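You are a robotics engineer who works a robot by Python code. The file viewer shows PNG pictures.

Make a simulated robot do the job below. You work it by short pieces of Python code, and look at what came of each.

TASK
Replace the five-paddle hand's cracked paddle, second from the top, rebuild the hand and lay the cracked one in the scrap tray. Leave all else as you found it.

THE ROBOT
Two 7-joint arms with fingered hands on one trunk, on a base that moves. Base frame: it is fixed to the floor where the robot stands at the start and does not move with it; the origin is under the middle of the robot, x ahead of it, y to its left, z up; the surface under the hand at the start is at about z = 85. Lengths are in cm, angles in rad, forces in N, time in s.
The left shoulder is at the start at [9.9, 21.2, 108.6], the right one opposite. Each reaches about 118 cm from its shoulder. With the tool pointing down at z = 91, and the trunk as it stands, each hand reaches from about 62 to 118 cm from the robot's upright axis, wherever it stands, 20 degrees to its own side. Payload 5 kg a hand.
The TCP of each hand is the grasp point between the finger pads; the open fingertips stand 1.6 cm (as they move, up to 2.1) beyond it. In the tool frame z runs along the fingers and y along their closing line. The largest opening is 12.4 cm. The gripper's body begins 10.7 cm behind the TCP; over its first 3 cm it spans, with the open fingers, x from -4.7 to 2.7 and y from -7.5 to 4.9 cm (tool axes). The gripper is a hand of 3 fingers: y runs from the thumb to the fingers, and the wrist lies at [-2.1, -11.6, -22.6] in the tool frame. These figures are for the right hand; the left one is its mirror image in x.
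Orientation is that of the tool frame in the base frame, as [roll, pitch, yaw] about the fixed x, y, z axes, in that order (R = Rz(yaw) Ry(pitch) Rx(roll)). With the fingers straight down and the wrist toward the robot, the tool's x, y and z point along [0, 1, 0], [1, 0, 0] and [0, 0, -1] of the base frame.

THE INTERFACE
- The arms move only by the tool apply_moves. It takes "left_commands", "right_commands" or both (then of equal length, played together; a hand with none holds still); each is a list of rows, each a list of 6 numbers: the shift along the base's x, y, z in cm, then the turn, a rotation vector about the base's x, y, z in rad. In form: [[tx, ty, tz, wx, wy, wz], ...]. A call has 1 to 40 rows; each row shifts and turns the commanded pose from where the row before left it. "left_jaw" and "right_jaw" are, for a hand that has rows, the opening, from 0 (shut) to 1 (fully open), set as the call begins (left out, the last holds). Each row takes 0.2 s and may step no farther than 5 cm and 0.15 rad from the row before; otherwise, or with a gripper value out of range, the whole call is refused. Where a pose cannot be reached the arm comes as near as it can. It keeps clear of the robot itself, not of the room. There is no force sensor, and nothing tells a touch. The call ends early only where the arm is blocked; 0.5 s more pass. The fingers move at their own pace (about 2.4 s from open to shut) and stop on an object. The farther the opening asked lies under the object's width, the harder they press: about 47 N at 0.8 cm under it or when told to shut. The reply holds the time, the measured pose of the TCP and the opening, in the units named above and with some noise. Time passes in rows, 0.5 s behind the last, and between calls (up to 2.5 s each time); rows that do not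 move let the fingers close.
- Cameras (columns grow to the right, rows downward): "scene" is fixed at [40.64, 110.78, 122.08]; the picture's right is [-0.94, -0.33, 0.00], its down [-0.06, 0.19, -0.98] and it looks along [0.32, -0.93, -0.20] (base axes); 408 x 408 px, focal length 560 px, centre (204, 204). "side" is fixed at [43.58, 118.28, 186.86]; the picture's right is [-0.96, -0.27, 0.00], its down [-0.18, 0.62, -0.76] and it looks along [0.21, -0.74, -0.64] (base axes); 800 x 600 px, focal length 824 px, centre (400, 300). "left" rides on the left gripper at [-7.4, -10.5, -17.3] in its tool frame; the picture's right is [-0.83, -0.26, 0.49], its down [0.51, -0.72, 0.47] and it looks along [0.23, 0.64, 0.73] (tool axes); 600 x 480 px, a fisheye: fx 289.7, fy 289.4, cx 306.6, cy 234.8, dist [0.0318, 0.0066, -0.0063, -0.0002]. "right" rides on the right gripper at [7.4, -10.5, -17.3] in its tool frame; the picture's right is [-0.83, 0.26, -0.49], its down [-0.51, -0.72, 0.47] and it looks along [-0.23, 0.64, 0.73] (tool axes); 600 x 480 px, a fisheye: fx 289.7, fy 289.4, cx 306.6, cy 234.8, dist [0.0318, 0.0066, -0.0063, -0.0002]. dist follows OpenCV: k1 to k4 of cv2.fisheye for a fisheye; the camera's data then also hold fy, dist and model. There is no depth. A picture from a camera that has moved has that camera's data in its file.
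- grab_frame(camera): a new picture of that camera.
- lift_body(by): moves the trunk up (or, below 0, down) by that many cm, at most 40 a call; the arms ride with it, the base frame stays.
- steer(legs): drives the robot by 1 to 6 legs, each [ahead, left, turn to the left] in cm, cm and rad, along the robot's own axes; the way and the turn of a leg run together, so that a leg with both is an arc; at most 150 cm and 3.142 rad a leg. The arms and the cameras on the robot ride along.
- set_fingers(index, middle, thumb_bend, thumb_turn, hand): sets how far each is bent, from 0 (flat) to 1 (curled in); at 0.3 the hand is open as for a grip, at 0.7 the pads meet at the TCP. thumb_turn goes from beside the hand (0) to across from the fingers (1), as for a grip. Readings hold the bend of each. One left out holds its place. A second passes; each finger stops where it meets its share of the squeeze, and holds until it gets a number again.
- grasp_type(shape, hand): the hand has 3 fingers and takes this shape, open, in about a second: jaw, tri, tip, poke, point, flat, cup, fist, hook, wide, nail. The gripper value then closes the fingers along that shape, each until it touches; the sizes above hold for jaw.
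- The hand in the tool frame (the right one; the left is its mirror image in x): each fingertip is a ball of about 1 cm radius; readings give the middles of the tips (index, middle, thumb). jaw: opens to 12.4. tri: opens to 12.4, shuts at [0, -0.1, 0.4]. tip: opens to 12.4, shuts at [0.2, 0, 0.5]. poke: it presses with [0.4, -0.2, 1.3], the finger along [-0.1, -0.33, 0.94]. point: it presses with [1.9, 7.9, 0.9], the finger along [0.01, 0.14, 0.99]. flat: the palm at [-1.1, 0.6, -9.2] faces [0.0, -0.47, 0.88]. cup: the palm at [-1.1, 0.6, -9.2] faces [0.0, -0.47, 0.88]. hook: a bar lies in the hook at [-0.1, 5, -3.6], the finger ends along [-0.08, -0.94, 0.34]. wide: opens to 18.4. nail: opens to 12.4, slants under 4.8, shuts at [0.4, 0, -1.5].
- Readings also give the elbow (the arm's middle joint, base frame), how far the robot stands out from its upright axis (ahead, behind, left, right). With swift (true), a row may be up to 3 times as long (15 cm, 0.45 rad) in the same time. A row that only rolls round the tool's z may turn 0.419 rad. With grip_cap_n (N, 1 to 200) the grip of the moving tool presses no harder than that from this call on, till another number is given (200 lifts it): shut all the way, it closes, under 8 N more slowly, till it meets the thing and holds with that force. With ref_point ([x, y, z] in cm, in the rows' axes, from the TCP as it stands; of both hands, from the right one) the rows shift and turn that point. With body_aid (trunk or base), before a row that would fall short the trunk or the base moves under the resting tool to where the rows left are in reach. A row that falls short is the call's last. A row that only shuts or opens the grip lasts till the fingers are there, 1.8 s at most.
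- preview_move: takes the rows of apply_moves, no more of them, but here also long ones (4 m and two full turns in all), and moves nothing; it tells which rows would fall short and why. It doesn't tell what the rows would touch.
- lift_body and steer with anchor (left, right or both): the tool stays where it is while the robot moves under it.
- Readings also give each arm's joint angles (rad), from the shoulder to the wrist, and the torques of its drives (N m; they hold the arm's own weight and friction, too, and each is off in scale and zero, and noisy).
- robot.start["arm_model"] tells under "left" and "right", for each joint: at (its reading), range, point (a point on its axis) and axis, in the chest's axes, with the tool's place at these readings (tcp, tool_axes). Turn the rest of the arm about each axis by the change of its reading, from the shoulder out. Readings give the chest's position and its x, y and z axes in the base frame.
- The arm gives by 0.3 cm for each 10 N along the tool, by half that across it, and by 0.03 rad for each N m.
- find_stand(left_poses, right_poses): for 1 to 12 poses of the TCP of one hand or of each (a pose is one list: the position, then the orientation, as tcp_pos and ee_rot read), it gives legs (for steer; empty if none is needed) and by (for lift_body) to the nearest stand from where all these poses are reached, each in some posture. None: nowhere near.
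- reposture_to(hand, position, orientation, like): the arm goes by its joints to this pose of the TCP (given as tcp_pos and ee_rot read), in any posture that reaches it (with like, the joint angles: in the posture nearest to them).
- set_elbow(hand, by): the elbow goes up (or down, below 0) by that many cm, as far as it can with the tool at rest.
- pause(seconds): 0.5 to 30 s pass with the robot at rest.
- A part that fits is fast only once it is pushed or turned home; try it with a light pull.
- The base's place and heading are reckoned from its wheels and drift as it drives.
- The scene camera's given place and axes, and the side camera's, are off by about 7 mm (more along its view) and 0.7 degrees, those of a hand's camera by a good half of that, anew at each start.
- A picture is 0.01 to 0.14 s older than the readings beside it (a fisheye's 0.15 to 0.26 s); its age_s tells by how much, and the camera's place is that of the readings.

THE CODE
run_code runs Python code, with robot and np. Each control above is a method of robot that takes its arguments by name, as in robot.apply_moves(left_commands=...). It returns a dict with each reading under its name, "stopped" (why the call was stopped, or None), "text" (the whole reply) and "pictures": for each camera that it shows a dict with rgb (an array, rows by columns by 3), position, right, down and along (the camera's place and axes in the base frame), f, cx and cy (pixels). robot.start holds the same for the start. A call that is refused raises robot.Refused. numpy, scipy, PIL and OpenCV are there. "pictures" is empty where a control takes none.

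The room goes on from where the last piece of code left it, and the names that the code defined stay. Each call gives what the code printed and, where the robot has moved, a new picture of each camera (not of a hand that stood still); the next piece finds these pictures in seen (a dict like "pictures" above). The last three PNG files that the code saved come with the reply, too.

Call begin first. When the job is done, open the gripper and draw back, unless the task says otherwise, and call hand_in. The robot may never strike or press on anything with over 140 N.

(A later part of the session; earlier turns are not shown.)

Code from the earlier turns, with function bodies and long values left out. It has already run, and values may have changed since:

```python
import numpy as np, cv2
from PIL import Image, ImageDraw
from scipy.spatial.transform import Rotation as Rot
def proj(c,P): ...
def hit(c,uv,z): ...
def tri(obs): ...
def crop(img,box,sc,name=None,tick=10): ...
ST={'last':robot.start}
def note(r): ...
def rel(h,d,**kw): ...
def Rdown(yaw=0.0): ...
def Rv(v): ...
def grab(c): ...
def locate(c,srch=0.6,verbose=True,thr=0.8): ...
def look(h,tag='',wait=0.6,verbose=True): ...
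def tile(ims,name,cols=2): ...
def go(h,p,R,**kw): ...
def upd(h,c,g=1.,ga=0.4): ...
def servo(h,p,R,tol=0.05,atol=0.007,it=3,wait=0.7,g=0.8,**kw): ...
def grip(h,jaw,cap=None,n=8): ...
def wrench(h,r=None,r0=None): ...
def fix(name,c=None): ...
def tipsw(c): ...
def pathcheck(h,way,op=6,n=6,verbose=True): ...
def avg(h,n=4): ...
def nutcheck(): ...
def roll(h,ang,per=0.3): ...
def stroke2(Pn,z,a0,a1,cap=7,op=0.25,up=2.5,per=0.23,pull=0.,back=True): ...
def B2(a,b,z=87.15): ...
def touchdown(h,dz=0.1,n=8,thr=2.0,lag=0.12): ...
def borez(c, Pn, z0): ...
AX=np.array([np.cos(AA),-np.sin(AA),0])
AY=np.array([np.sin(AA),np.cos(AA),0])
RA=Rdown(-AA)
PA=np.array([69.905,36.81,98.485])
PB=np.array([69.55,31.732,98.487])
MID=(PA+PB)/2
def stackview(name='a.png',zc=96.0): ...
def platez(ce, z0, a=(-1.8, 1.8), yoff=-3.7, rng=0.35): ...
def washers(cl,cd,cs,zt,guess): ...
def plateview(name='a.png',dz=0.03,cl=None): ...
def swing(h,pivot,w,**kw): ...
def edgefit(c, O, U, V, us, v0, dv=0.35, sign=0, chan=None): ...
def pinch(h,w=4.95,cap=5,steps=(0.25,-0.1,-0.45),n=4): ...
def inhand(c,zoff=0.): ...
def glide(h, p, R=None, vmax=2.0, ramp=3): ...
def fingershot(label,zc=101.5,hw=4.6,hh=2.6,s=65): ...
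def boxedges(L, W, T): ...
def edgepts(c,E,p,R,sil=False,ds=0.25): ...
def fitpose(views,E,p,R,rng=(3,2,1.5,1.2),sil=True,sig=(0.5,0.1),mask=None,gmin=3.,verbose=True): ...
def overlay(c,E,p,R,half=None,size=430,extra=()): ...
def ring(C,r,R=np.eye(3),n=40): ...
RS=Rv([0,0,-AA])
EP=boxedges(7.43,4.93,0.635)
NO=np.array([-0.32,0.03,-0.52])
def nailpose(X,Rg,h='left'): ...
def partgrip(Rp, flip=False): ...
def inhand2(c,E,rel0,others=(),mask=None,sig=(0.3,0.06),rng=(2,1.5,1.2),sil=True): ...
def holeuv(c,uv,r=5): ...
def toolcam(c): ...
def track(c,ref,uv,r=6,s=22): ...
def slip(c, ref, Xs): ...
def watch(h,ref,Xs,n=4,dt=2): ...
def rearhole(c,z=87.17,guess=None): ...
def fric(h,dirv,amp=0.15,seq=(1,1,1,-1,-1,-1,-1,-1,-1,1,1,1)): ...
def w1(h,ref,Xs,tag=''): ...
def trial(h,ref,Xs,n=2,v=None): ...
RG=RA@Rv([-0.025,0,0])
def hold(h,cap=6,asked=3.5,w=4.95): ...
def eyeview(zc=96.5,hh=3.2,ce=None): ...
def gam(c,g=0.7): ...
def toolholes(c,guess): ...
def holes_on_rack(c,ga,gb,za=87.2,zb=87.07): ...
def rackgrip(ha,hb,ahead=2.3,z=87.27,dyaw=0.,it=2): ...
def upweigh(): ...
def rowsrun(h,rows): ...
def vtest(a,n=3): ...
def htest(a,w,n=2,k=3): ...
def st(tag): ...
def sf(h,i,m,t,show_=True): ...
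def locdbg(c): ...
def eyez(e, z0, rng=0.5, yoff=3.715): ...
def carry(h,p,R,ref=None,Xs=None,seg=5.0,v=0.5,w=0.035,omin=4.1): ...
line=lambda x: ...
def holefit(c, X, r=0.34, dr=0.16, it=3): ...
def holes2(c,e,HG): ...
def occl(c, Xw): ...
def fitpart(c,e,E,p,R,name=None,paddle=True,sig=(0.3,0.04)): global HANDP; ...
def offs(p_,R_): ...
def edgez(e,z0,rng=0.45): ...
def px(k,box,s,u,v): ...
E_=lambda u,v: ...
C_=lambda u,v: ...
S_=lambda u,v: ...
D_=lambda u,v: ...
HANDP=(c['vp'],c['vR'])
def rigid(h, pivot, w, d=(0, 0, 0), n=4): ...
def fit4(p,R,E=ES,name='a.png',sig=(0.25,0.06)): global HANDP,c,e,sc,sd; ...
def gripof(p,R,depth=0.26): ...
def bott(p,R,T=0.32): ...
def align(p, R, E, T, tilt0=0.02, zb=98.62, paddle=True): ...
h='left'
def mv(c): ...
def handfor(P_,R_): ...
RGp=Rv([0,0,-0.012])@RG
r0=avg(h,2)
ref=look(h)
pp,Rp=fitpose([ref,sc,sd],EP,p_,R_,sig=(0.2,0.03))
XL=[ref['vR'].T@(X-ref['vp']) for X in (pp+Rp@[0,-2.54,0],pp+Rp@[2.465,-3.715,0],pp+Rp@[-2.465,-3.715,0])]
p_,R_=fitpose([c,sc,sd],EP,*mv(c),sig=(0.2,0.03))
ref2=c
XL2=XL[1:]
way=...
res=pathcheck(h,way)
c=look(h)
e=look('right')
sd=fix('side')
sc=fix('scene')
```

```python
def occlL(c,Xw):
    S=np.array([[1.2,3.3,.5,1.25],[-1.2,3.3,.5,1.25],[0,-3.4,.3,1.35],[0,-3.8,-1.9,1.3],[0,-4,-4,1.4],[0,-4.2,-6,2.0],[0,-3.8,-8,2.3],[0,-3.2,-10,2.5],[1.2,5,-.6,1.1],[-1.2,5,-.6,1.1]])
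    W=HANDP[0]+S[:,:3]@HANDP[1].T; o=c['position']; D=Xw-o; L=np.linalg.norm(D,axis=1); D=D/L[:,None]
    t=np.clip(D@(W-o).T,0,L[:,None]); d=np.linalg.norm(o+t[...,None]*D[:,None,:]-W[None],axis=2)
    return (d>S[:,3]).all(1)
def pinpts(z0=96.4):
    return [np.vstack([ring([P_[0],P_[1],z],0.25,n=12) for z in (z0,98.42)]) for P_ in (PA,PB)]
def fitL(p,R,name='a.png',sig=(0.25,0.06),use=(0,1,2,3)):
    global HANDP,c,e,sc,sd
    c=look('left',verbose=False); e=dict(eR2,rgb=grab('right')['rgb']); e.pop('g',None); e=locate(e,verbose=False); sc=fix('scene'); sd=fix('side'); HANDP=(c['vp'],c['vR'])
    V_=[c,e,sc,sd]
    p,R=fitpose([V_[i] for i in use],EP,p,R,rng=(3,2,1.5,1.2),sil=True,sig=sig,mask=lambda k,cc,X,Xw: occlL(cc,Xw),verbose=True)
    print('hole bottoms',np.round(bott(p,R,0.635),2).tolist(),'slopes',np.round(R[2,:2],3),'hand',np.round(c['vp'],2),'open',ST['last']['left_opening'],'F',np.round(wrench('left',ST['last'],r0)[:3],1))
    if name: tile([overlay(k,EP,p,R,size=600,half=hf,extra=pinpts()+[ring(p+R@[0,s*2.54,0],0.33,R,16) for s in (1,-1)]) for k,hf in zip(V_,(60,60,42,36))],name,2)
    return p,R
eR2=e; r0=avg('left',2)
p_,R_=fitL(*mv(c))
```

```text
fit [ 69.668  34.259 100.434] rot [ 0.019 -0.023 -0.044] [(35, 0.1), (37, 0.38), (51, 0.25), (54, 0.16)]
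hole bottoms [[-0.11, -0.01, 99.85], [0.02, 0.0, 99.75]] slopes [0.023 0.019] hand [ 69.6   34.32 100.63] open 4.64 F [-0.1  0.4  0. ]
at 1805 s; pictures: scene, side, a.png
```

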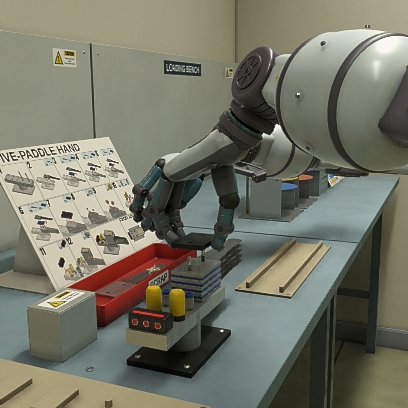

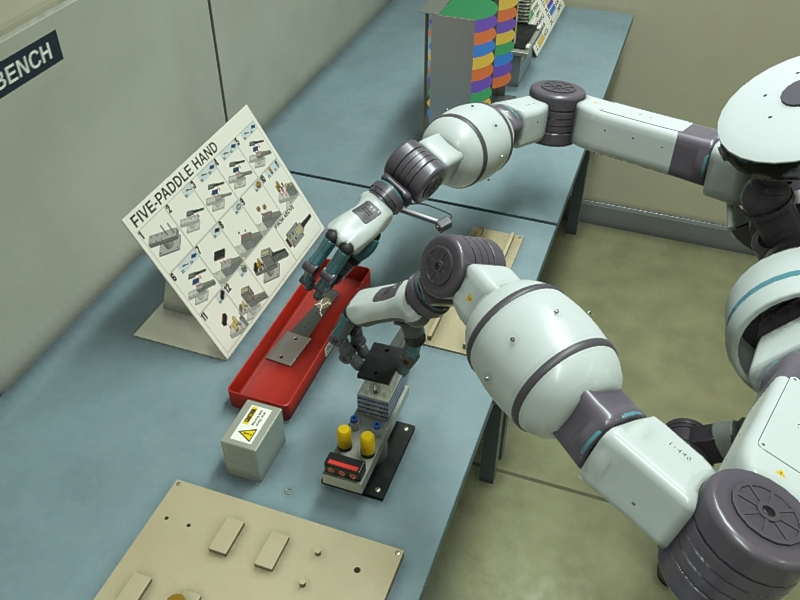

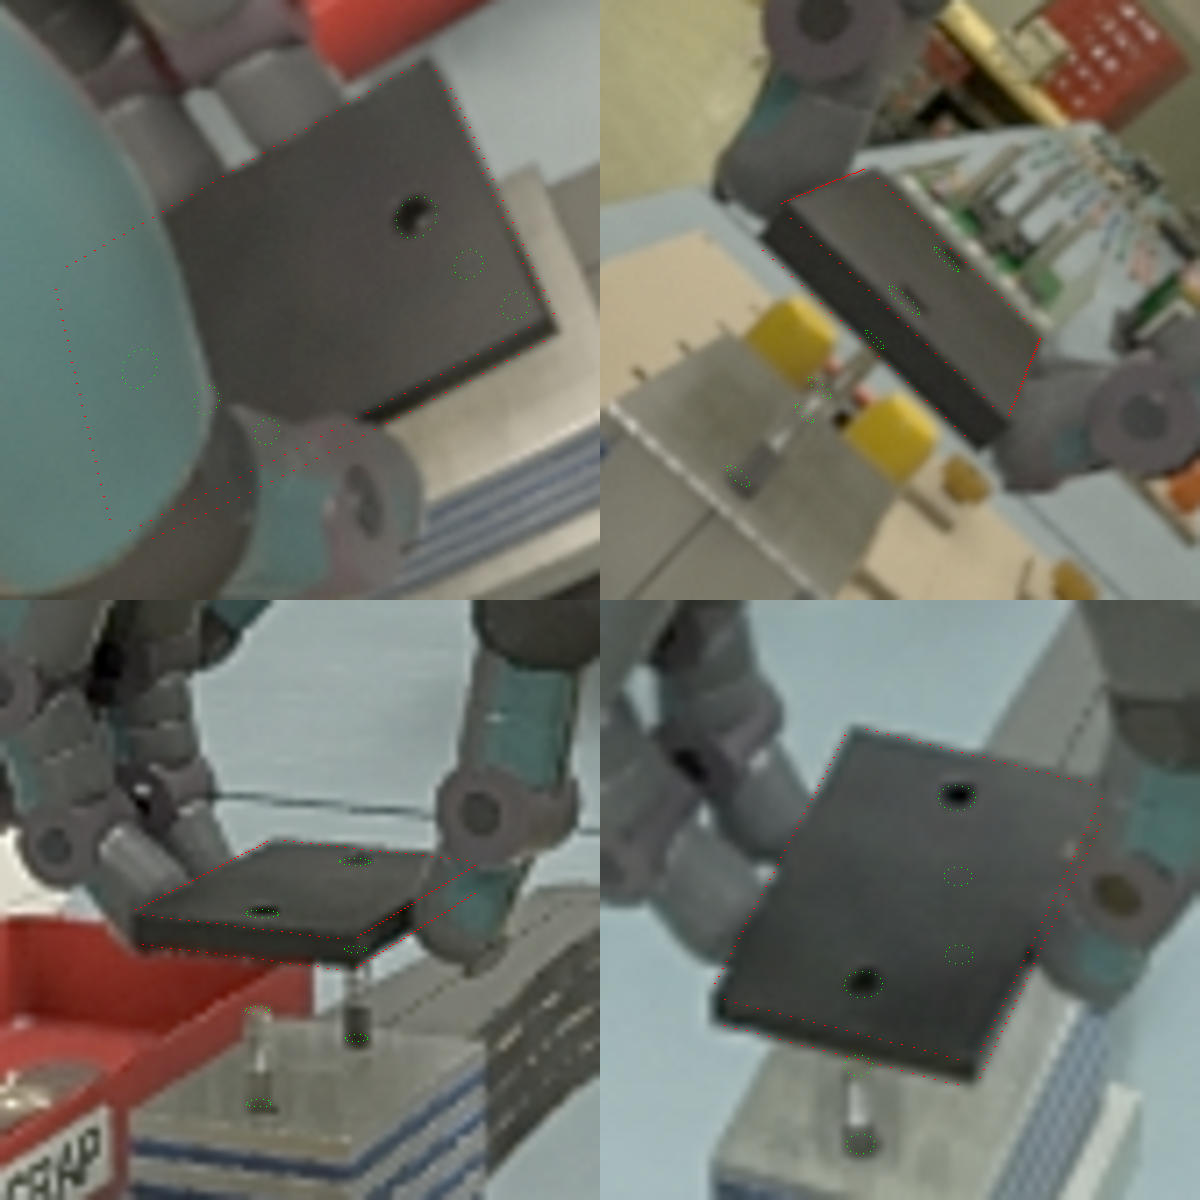

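```python
def alignL(p,R,zb,tilt0=0.0,use=(0,2,3),g=0.85,name='a.png'):
    b=bott(p,R,0.635); yaw=-(b[1,0]-b[0,0])/5.08*g
    w=Rot.from_matrix(Rv([0,0,yaw])@Rv(-g*(R[2,1]-tilt0)*AX)).as_rotvec(); piv=p+R@[0,0,-0.635]
    d=-b[:,0].mean()*AX-b[:,1].mean()*AY+[0,0,zb-piv[2]]
    rigid('left',piv,w,d,n=max(3,int(abs(d[2])/0.25)))
    return fitL(piv+Rv(w)@(p-piv)+d,Rv(w)@R,use=use,name=name)
upd('left',c,1.0,0.5)
p_,R_=fitL(p_,R_,None,use=(0,2,3))
p_,R_=alignL(p_,R_,99.0,name=None)
p_,R_=alignL(p_,R_,98.68)
```

```text
fit [ 69.63   34.267 100.467] rot [ 0.003 -0.004 -0.051] [(35, 0.15), (51, 0.17), (53, 0.11)]
hole bottoms [[-0.14, -0.01, 99.84], [-0.05, -0.0, 99.82]] slopes [0.004 0.003] hand [ 69.6   34.32 100.62] open 4.66 F [1.  0.5 0.2]
fit [69.718 34.255 99.593] rot [-0.009 -0.024 -0.093] [(34, 0.12), (53, 0.14), (53, 0.09)]
hole bottoms [[0.07, -0.03, 98.94], [-0.05, -0.02, 98.98]] slopes [ 0.024 -0.008] hand [69.69 34.24 99.79] open 4.58 F [-1.4  0.6 -0.4]
fit [69.743 34.319 99.331] rot [-0.001 -0.022 -0.068] [(35, 0.15), (49, 0.21), (52, 0.12)]
hole bottoms [[0.02, 0.04, 98.7], [0.03, 0.05, 98.7]] slopes [ 0.023 -0.   ] hand [69.74 34.3  99.52] open 4.58 F [-0.4  0.1 -0.5]
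at 1808 s; pictures: scene, left, side, a.png
```

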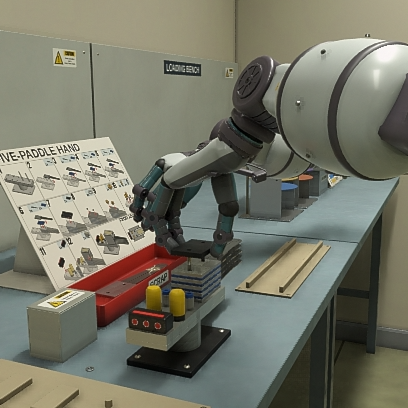

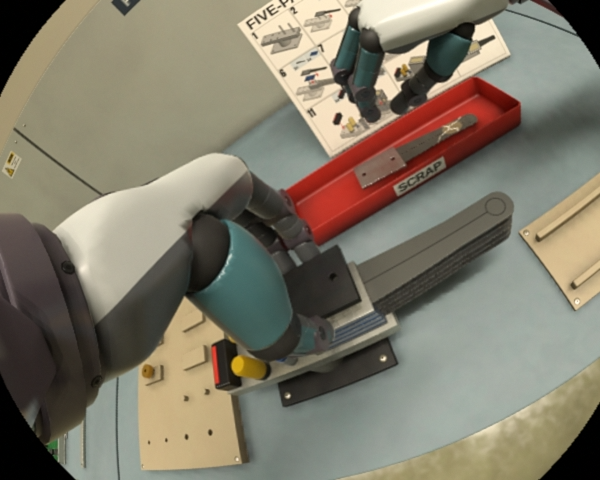

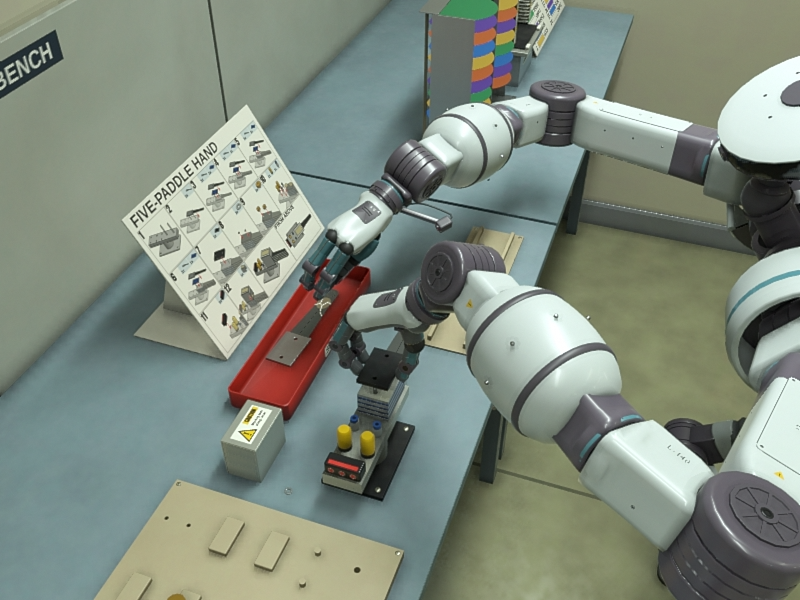

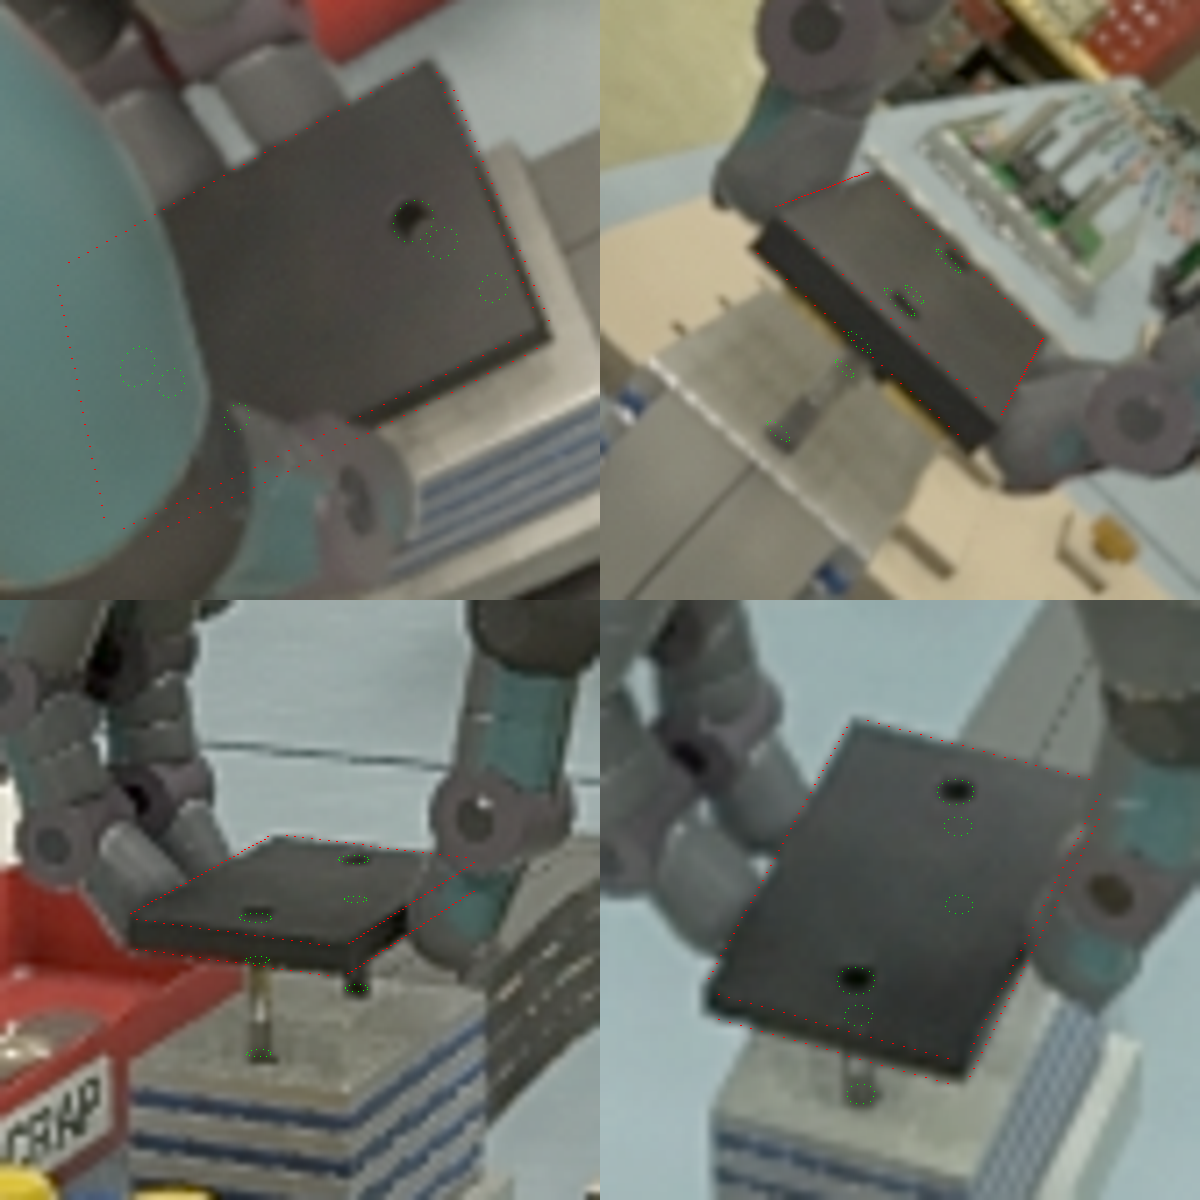

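```python
h='left'; r0=avg(h,2); off0=c['vp'][2]-p_[2]
def stepdown(p,R,dz,g=0.7):
    b=bott(p,R,0.635); d=-g*(b[:,0].mean()*AX+b[:,1].mean()*AY)+[0,0,-dz]
    rel(h,d,quiet=True,n=2); return fitL(p+d,R,None,use=(0,2,3))
for k in range(12):
    p_,R_=stepdown(p_,R_,0.2,g=0.7 if k<2 else 0.4)
    F=wrench(h,ST['last'],r0); lag=off0-(c['vp'][2]-p_[2]); b=bott(p_,R_,0.635)
    print('   lag %.2f'%lag)
    if lag>0.14 or F[2]<-5 or abs(R_[2,1])>0.06 or b[:,2].mean()<96.85: break
p_,R_=fitL(p_,R_,use=(0,2,3))
```

```text
fit [69.788 34.324 99.145] rot [-0.002 -0.019 -0.066] [(34, 0.12), (50, 0.26), (52, 0.14)]
hole bottoms [[0.06, 0.05, 98.51], [0.08, 0.06, 98.51]] slopes [ 0.019 -0.002] hand [69.77 34.31 99.34] open 4.57 F [-1.6  1.4 -0.6]
   lag -0.00
fit [69.716 34.286 99.005] rot [-0.004 -0.018 -0.064] [(34, 0.15), (48, 0.23), (54, 0.14)]
hole bottoms [[-0.02, 0.01, 98.36], [0.01, 0.02, 98.38]] slopes [ 0.018 -0.004] hand [69.69 34.27 99.21] open 4.48 F [ 0.5  0.7 -0.1]
   lag -0.02
fit [69.738 34.226 98.664] rot [-0.04  -0.019 -0.058] [(33, 0.09), (49, 0.16), (52, 0.1)]
hole bottoms [[-0.0, -0.08, 97.93], [0.06, -0.06, 98.13]] slopes [ 0.02  -0.039] hand [69.67 34.24 98.95] open 4.41 F [-1.5  1.  -0.5]
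   lag -0.10
fit [69.761 34.25  98.55 ] rot [-0.038 -0.021 -0.054] [(34, 0.1), (53, 0.18), (51, 0.14)]
hole bottoms [[0.01, -0.05, 97.82], [0.09, -0.03, 98.01]] slopes [ 0.022 -0.038] hand [69.71 34.27 98.81] open 4.45 F [-1.1  1.1 -0.1]
   lag -0.07
fit [69.718 34.256 98.329] rot [-0.042 -0.014 -0.068] [(34, 0.12), (52, 0.24), (53, 0.14)]
hole bottoms [[-0.0, -0.05, 97.59], [0.0, -0.04, 97.8]] slopes [ 0.016 -0.042] hand [69.67 34.25 98.56] open 4.47 F [-0.8  0.6 -0.5]
   lag -0.04
fit [69.741 34.269 98.135] rot [-0.043 -0.015 -0.065] [(34, 0.15), (52, 0.22), (54, 0.18)]
hole bottoms [[0.01, -0.04, 97.39], [0.04, -0.02, 97.61]] slopes [ 0.016 -0.042] hand [69.7  34.26 98.38] open 4.47 F [-2.3  1.3 -0.4]
   lag -0.06
fit [69.732 34.271 97.932] rot [-0.001 -0.014 -0.061] [(34, 0.08), (48, 0.21), (51, 0.16)]
hole bottoms [[-0.01, -0.0, 97.3], [0.03, 0.01, 97.3]] slopes [ 0.014 -0.   ] hand [69.71 34.27 98.17] open 4.4 F [-1.4  1.4 -0.5]
   lag -0.05
fit [69.742 34.252 97.77 ] rot [ 0.038 -0.015 -0.058] [(34, 0.09), (49, 0.15), (50, 0.16)]
hole bottoms [[-0.01, -0.0, 97.23], [0.05, 0.01, 97.04]] slopes [0.014 0.038] hand [69.73 34.25 98.  ] open 4.42 F [-1.1  0.3 -1.3]
   lag -0.04
fit [69.741 34.223 97.668] rot [ 0.079 -0.025 -0.062] [(34, 0.15), (49, 0.17), (53, 0.17)]
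hole bottoms [[0.01, -0.01, 97.24], [0.05, 0.02, 96.83]] slopes [0.023 0.079] hand [69.74 34.24 97.85] open 4.42 F [-2.5  1.2 -2.9]
   lag 0.01
fit [69.747 34.223 97.661] rot [ 0.079 -0.023 -0.063] [(35, 0.15), (48, 0.21), (53, 0.18)]
hole bottoms [[0.02, -0.01, 97.23], [0.06, 0.02, 96.83]] slopes [0.021 0.08 ] hand [69.74 34.24 97.85] open 4.42 F [-2.8  1.4 -3.5]
at 1822 s; pictures: scene, left, side, a.png
```

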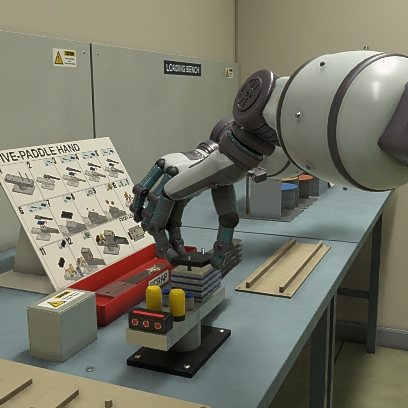

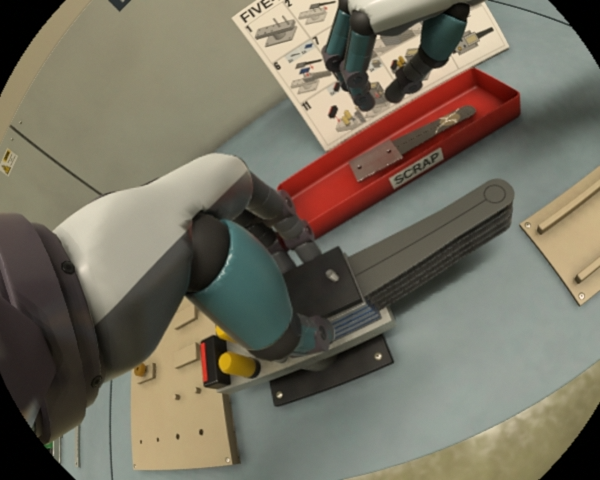

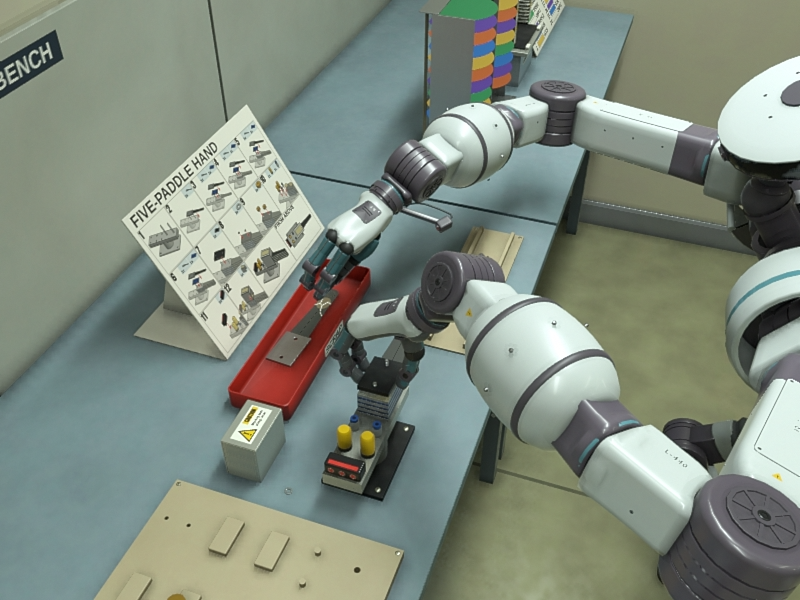

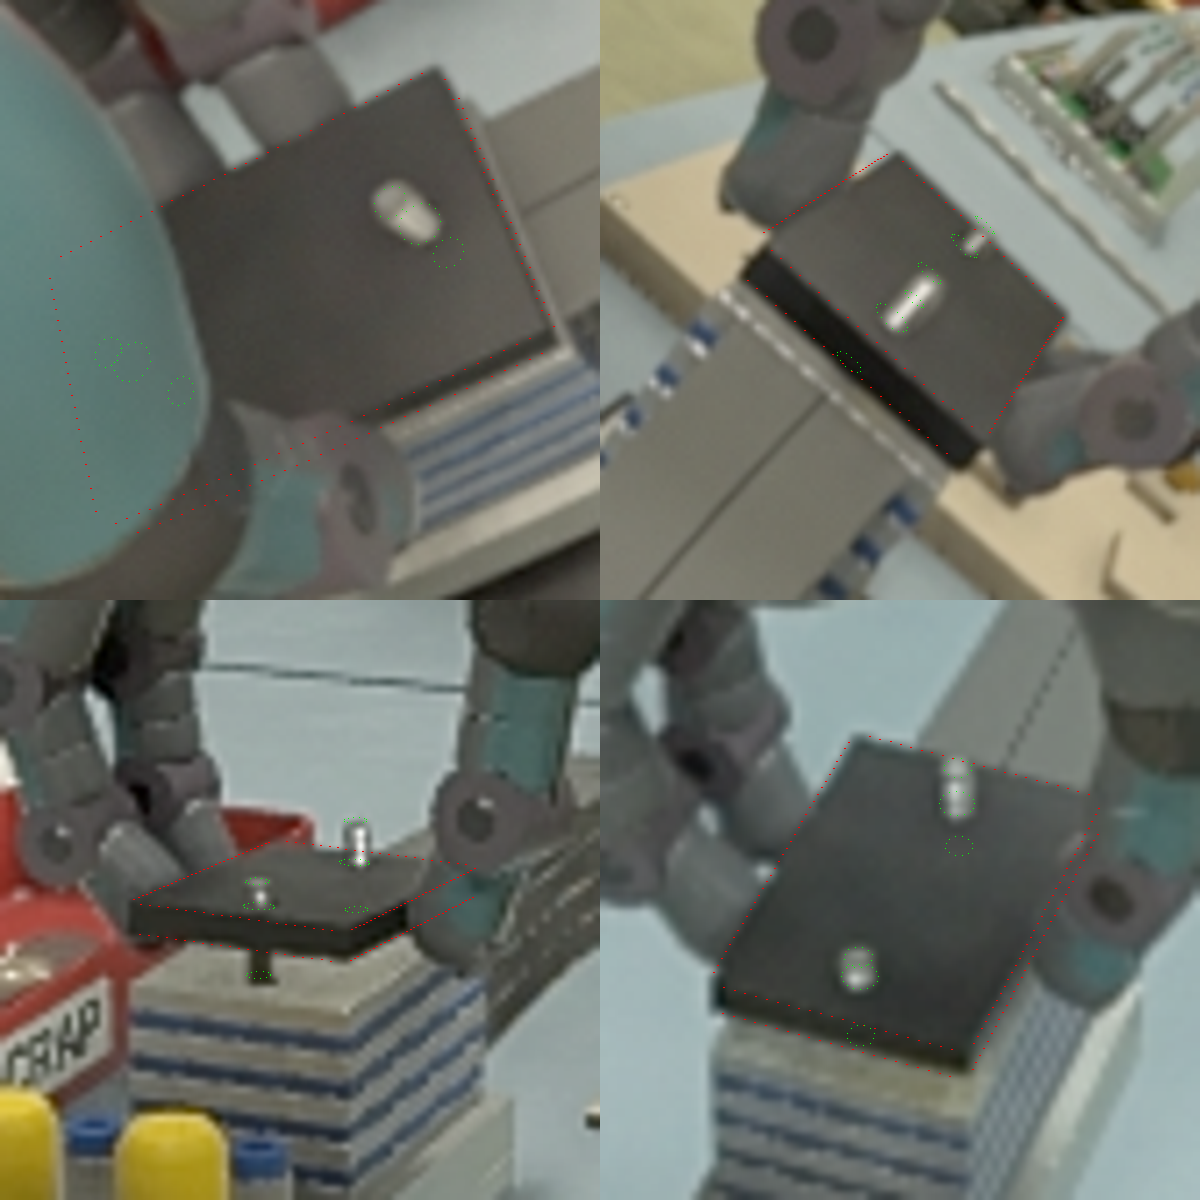

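```python
rel(h,[0.04,-0.03,0.12],quiet=True,n=2); p_,R_=fitL(p_,R_,None,use=(0,2,3))
for k in range(5):
    b=bott(p_,R_,0.635); piv=p_+R_@[0,-2.54,-0.635]
    w=-min(0.03,max(R_[2,1],0))*AX; d=np.array([0,0,-0.15 if R_[2,1]<0.04 else 0.])
    rigid(h,piv,w,d,n=3); p_,R_=fitL(piv+Rv(w)@(p_-piv)+d,Rv(w)@R_,None,use=(0,2,3))
    F=wrench(h,ST['last'],r0); b=bott(p_,R_,0.635)
    if F[2]<-4.5 or b[:,2].mean()<96.7: break
p_,R_=fitL(p_,R_,use=(0,2,3))
```

```text
fit [69.769 34.221 97.647] rot [ 0.031 -0.015 -0.07 ] [(32, 0.09), (49, 0.21), (50, 0.17)]
hole bottoms [[0.05, -0.03, 97.09], [0.05, -0.02, 96.93]] slopes [0.014 0.031] hand [69.74 34.25 97.86] open 4.43 F [-0.8  0.6  0.3]
fit [69.716 34.218 97.352] rot [-0.009 -0.013 -0.062] [(34, 0.28), (48, 0.16), (52, 0.17)]
hole bottoms [[-0.02, -0.06, 96.7], [0.02, -0.05, 96.74]] slopes [ 0.013 -0.008] hand [69.71 34.24 97.58] open 4.36 F [-0.6 -1.  -0. ]
fit [69.722 34.195 97.167] rot [-0.011 -0.039 -0.056] [(34, 0.25), (52, 0.34), (53, 0.37)]
hole bottoms [[-0.01, -0.09, 96.51], [0.06, -0.08, 96.56]] slopes [ 0.04 -0.01] hand [69.7  34.24 97.46] open 4.35 F [-3.8  0.5 -0.9]
fit [69.725 34.198 97.169] rot [-0.011 -0.038 -0.057] [(33, 0.24), (50, 0.36), (53, 0.34)]
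hole bottoms [[-0.0, -0.08, 96.51], [0.06, -0.07, 96.56]] slopes [ 0.038 -0.01 ] hand [69.7  34.25 97.46] open 4.35 F [-2.1  0.3 -1. ]
at 1827 s; pictures: scene, left, side, a.png
```

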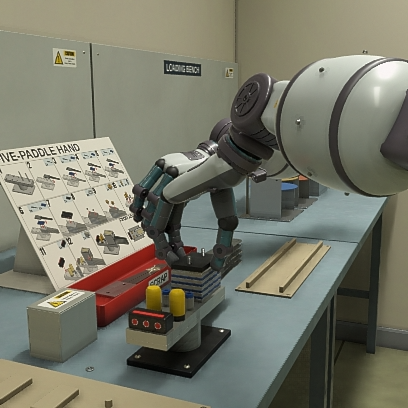

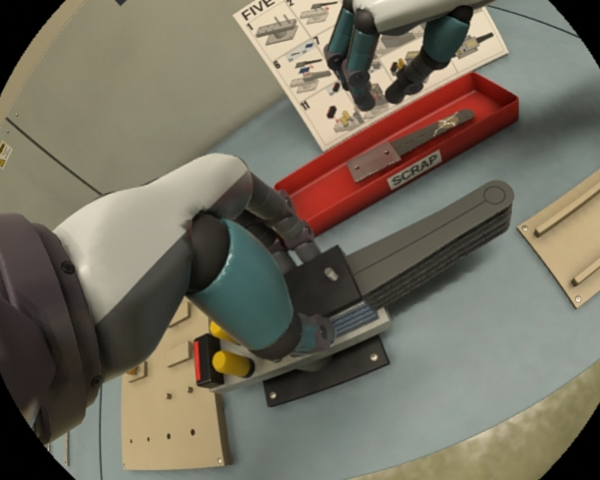

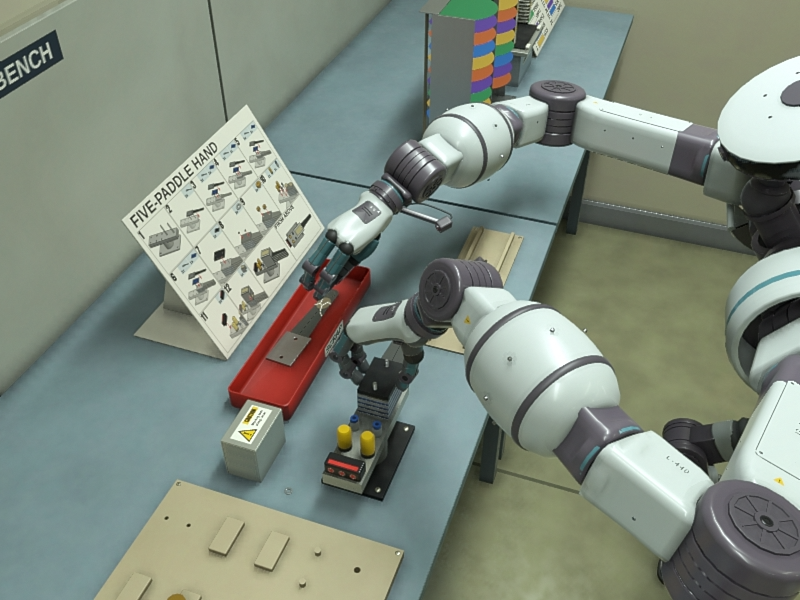

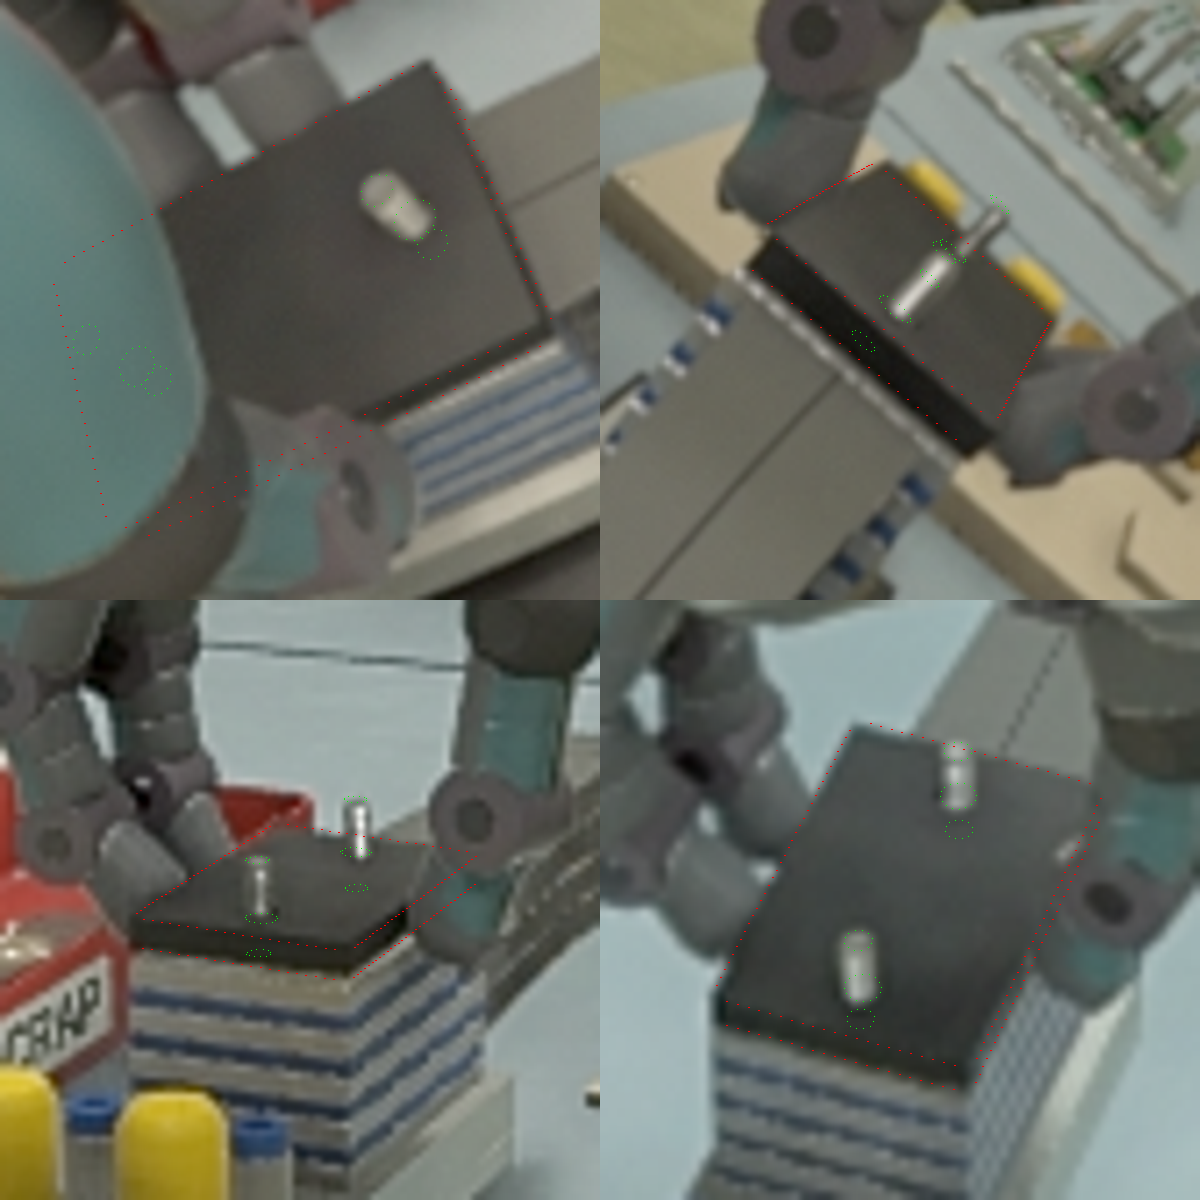

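```python
grip(h,5.0/12.4,8,n=4); grip(h,6.2/12.4,200,n=4)
rel(h,[0,0,4.5],step=0.8,quiet=True)
p_,R_=fitL(MID+[0,0,97.02],RS,use=(0,2,3))
```

```text
grip left open 4.97 tips [[-1.24, 3.5, 0.56], [1.13, 3.48, 0.51], [0.0, -3.62, 0.39]] bend [0.53, 0.54, 0.54, 1.0] pos [69.55, 34.31, 97.55]
grip left open 5.96 tips [[-1.21, 4.09, 0.51], [1.21, 4.08, 0.56], [-0.08, -4.3, 0.35]] bend [0.5, 0.5, 0.51, 1.0] pos [69.55, 34.31, 97.54]
fit [69.766 34.171 96.95 ] rot [-0.01  -0.029 -0.063] [(59, 0.1), (75, 0.28), (81, 0.16)]
hole bottoms [[0.05, -0.11, 96.29], [0.08, -0.1, 96.34]] slopes [ 0.03  -0.009] hand [ 69.67  34.3  102.05] open 5.97 F [ 1.8 -1.  -0.6]
at 1832 s; pictures: scene, left, side, a.png
```

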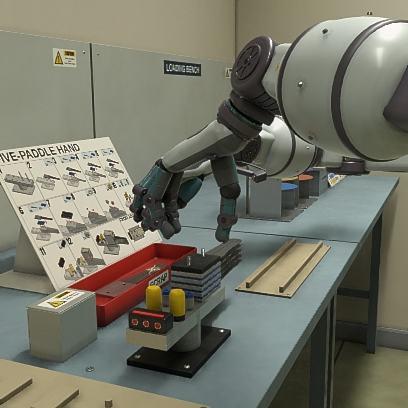

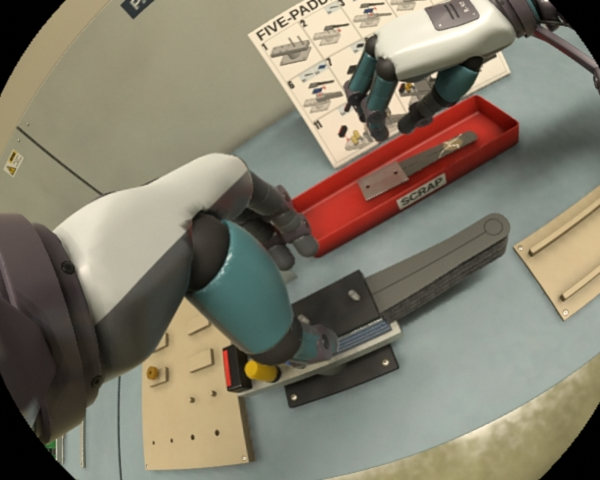

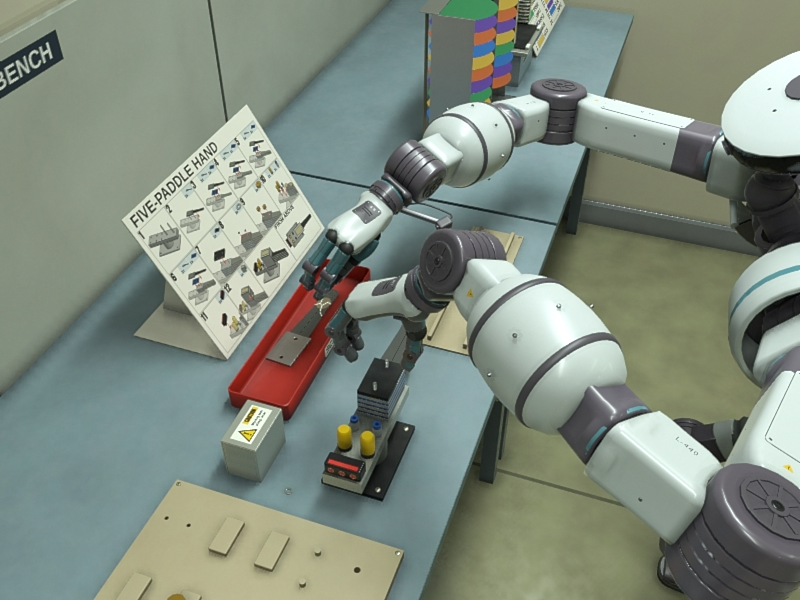

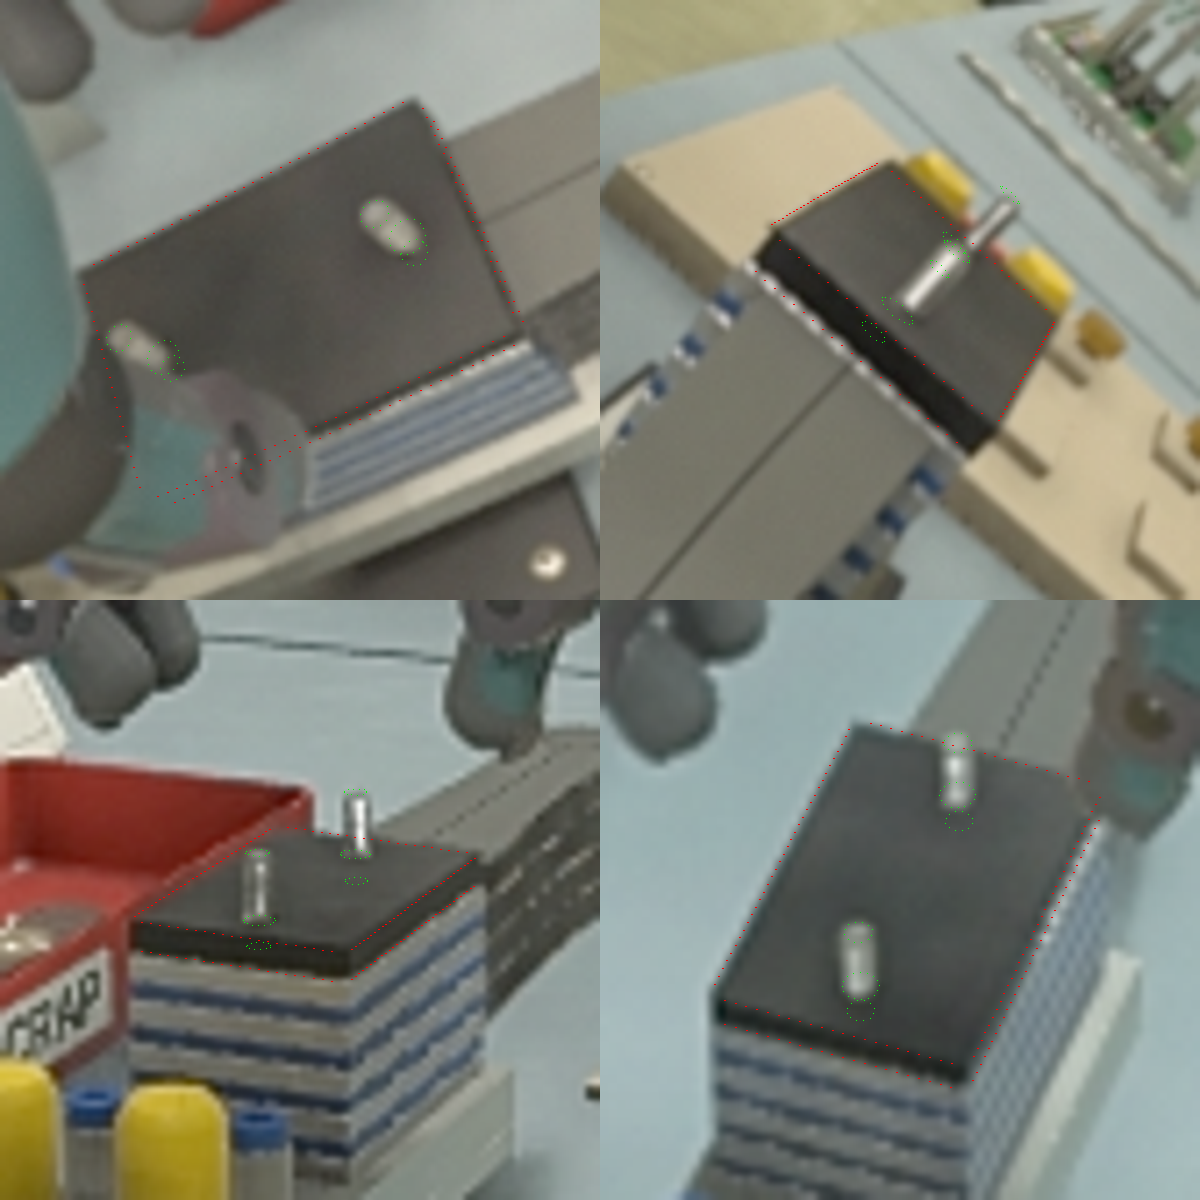

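```python
h='left'; RW=Rdown(-np.pi/2-0.07); W1=np.array([79.79,49.44,85.15])
way=[(np.array([72,38,103.]),RA),(np.array([79.5,49,101.]),RW),(np.array([79.8,49.4,92.]),RW)]
res=pathcheck(h,way)
glide(h,*way[0]); glide(h,*way[1])
r=note(robot.grasp_type(shape='nail',hand=h)); grip(h,2.0/12.4,200,n=10)
glide(h,[79.8,49.4,90.],RW,vmax=1.5)
c=look(h); upd(h,c,1.0,0.7); sc=fix('scene'); sd=fix('side')
print(ST['last']['left_fingertips'],ST['last']['left_bend'])
def zoom(k,X,half,size=450,g=0.7,marks=()):
    uv=proj(k,np.asarray(X,float)); box=np.round(np.r_[uv-half,uv+half]).astype(int); s=size/(box[2]-box[0])
    im=crop(gam(k,g),box,s,tick=0); d=ImageDraw.Draw(im)
    for M,col in marks:
        for q in (proj(k,np.atleast_2d(M))-box[:2]+.5)*s: d.ellipse([q[0]-1,q[1]-1,q[0]+1,q[1]+1],fill=col)
    return im
mk=[(ring(W1,0.6,n=12),(0,255,0)),(c['vp']+c['vR']@NO,(255,0,0)),(tipsw(c),(255,255,0))]
tile([zoom(c,c['vp']-[0,0,2],90,600,marks=mk),zoom(sc,c['vp']-[0,0,1],45,600,marks=mk)],'a.png')
```

```text
leg box 2.3 other 12.6 ik 0.00 [-0.25  1.88  1.12  1.97  1.46 -1.17  0.67]
  leg box 2.0 other 14.9 ik 0.00 [-0.63  2.17  1.35  1.02  2.35 -1.69 -1.52]
  leg box 1.6 other 20.5 ik 0.00 [-0.73  2.15  1.33  1.05  2.35 -1.58 -1.59]
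grip left open 2.0 tips [[-0.52, 1.98, -1.5], [1.3, -0.45, -5.72], [-0.35, -2.1, -1.62]] bend [0.72, 0.93, 0.5, 1.0] pos [79.58, 49.09, 100.87]
loc left 12 res 0.12 tcp [79.897 49.312 90.007] vis-read [ 0.11 -0.12  0.08] [-0.    -0.003 -0.   ]
[[-0.52, 1.98, -1.5], [1.3, -0.45, -5.72], [-0.35, -2.1, -1.62]] [0.72, 0.93, 0.5, 1.0]
at 1846 s; pictures: scene, left, side, a.png
```

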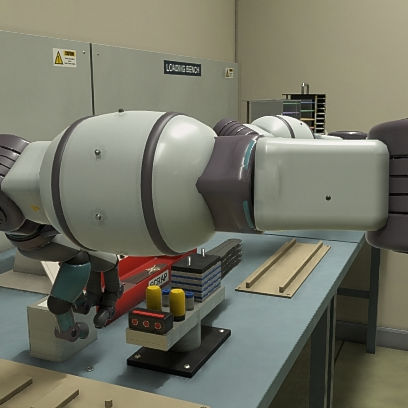

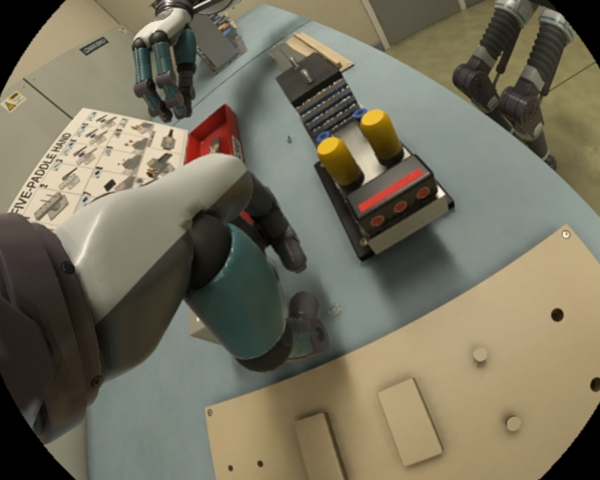

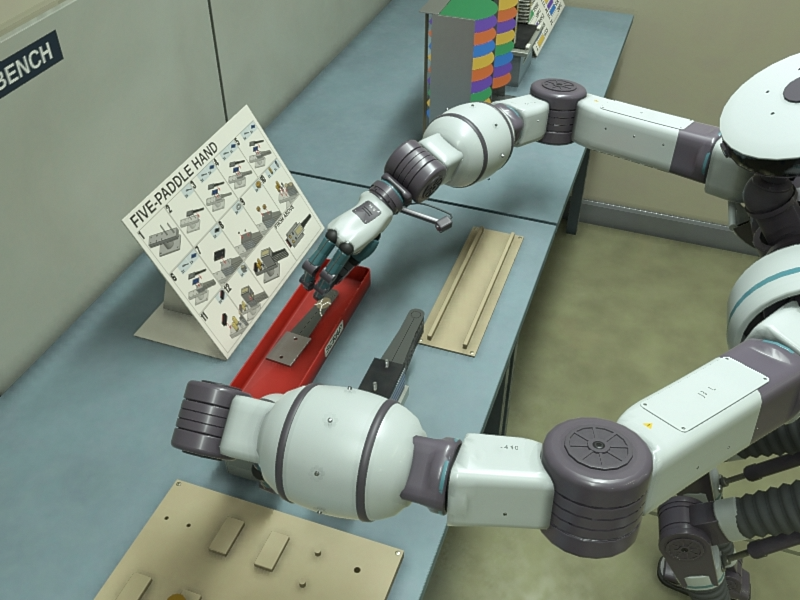

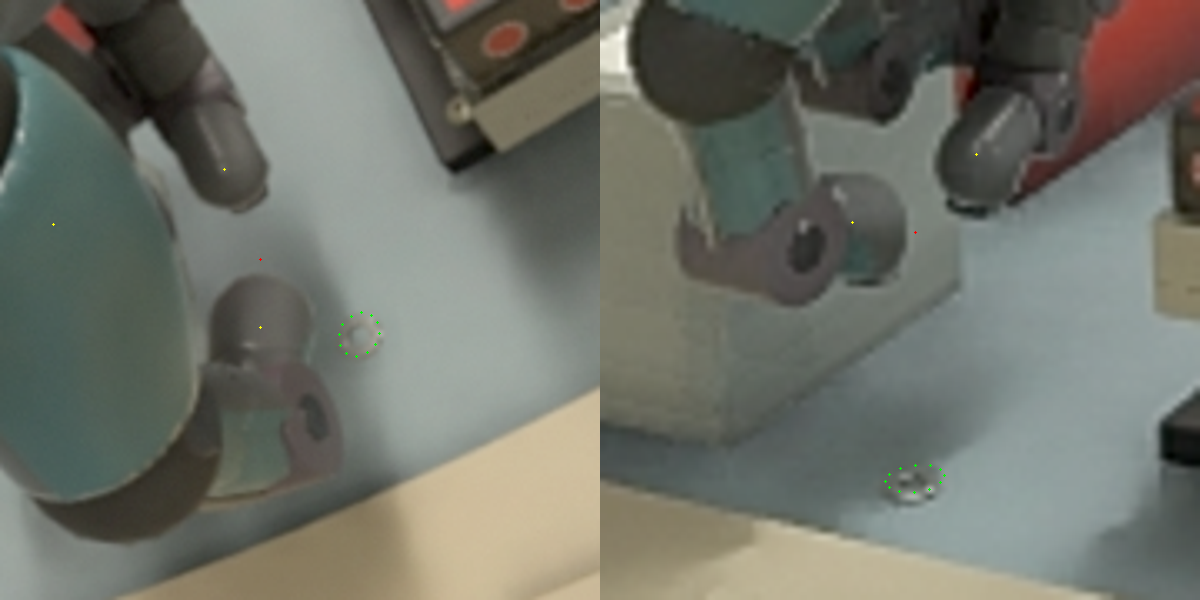

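```python
def unzoom(k,X,half,size,uv):
    q=proj(k,np.asarray(X,float)); box=np.round(np.r_[q-half,q+half]).astype(int); s=size/(box[2]-box[0]); return np.array(uv)/s-0.5+box[:2]
def both(a,b):
    X,er=tri([(c,unzoom(c,c['vp']-[0,0,2],90,600,a)),(sc,unzoom(sc,c['vp']-[0,0,1],45,600,b))]); print(np.round(X,2),'tool',np.round(c['vR'].T@(X-c['vp']),2),er)
both((310,417),(208,244)); both((250,207),(367,212)); both((360,335),(313,486))
print([hit(c,uv,86.52) for uv in ((300,358),(400,331),(210,403))])
for yaw in (0.9,1.2,1.5):
    print(yaw); pathcheck(h,[(np.array([79.8,49.4,101.]),RW),(np.array([79.8,49.4,101.]),Rdown(0)),(np.array([79.8,49.4,101.]),Rdown(yaw)),(np.array([79.8,49.4,88.]),Rdown(yaw))],op=2)
e=look('right')
tile([zoom(e,c['vp']-[0,0,0],50,600,marks=mk),zoom(sc,c['vp']+[0,2,2],45,600,marks=mk)],'a.png')
```

```text
[79.06 54.   92.32] tool [-1.13 -4.6  -2.36] [array([ 0.2, -0.2]), array([-0.1, -0. ])]
[79.35 47.77 90.36] tool [-0.43  1.58 -0.35] [array([ 0.3, -0.6]), array([-0.4,  0.1])]
[79.86 49.38 84.95] tool [-0.13 -0.1   5.06] [array([-0.1,  0.2]), array([ 0.2, -0. ])]
[array([83.754, 52.577, 86.52 ]), array([75.395, 54.655, 86.52 ]), array([95.169, 52.809, 86.52 ])]
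0.9
  leg box 1.4 other 21.8 ik 0.00 [-0.58  2.19  1.27  1.    2.4  -1.69 -1.54]
  leg box 2.9 other 21.9 ik 0.00 [-0.23  1.93  0.99  1.66  1.54 -1.04  0.45]
  leg box 2.9 other 16.8 ik 0.00 [-0.2   2.1   0.89  1.7   1.27 -1.44  1.49]
  leg box -1.0 other 12.8 ik 0.00 [-0.35  2.08  0.83  1.75  1.14 -1.31  1.64]
1.2
  leg box 1.4 other 21.8 ik 0.00 [-0.58  2.19  1.27  1.    2.4  -1.69 -1.54]
  leg box 2.9 other 21.9 ik 0.00 [-0.23  1.93  0.99  1.66  1.54 -1.04  0.45]
  leg box 3.0 other 16.7 ik 0.00 [-0.19  2.2   0.83  1.64  1.34 -1.57  1.76]
  leg box -0.9 other 12.1 ik 0.00 [-0.34  2.18  0.78  1.7   1.24 -1.43  1.9 ]
1.5
  leg box 1.4 other 21.8 ik 0.00 [-0.58  2.19  1.27  1.    2.4  -1.69 -1.54]
  leg box 2.9 other 21.9 ik 0.00 [-0.23  1.93  0.99  1.66  1.54 -1.04  0.45]
  leg box 3.0 other 15.7 ik 0.00 [-0.23  2.28  0.83  1.55  1.43 -1.71  1.99]
  leg box -0.6 other 9.8 ik 0.00 [-0.38  2.26  0.79  1.61  1.35 -1.57  2.13]
loc right 6 res 0.13 tcp [85.102 18.248 98.847] vis-read [ 0.16 -0.05 -0.07] [-0.001  0.     0.003]
at 1846 s; pictures: scene, side, a.png
```

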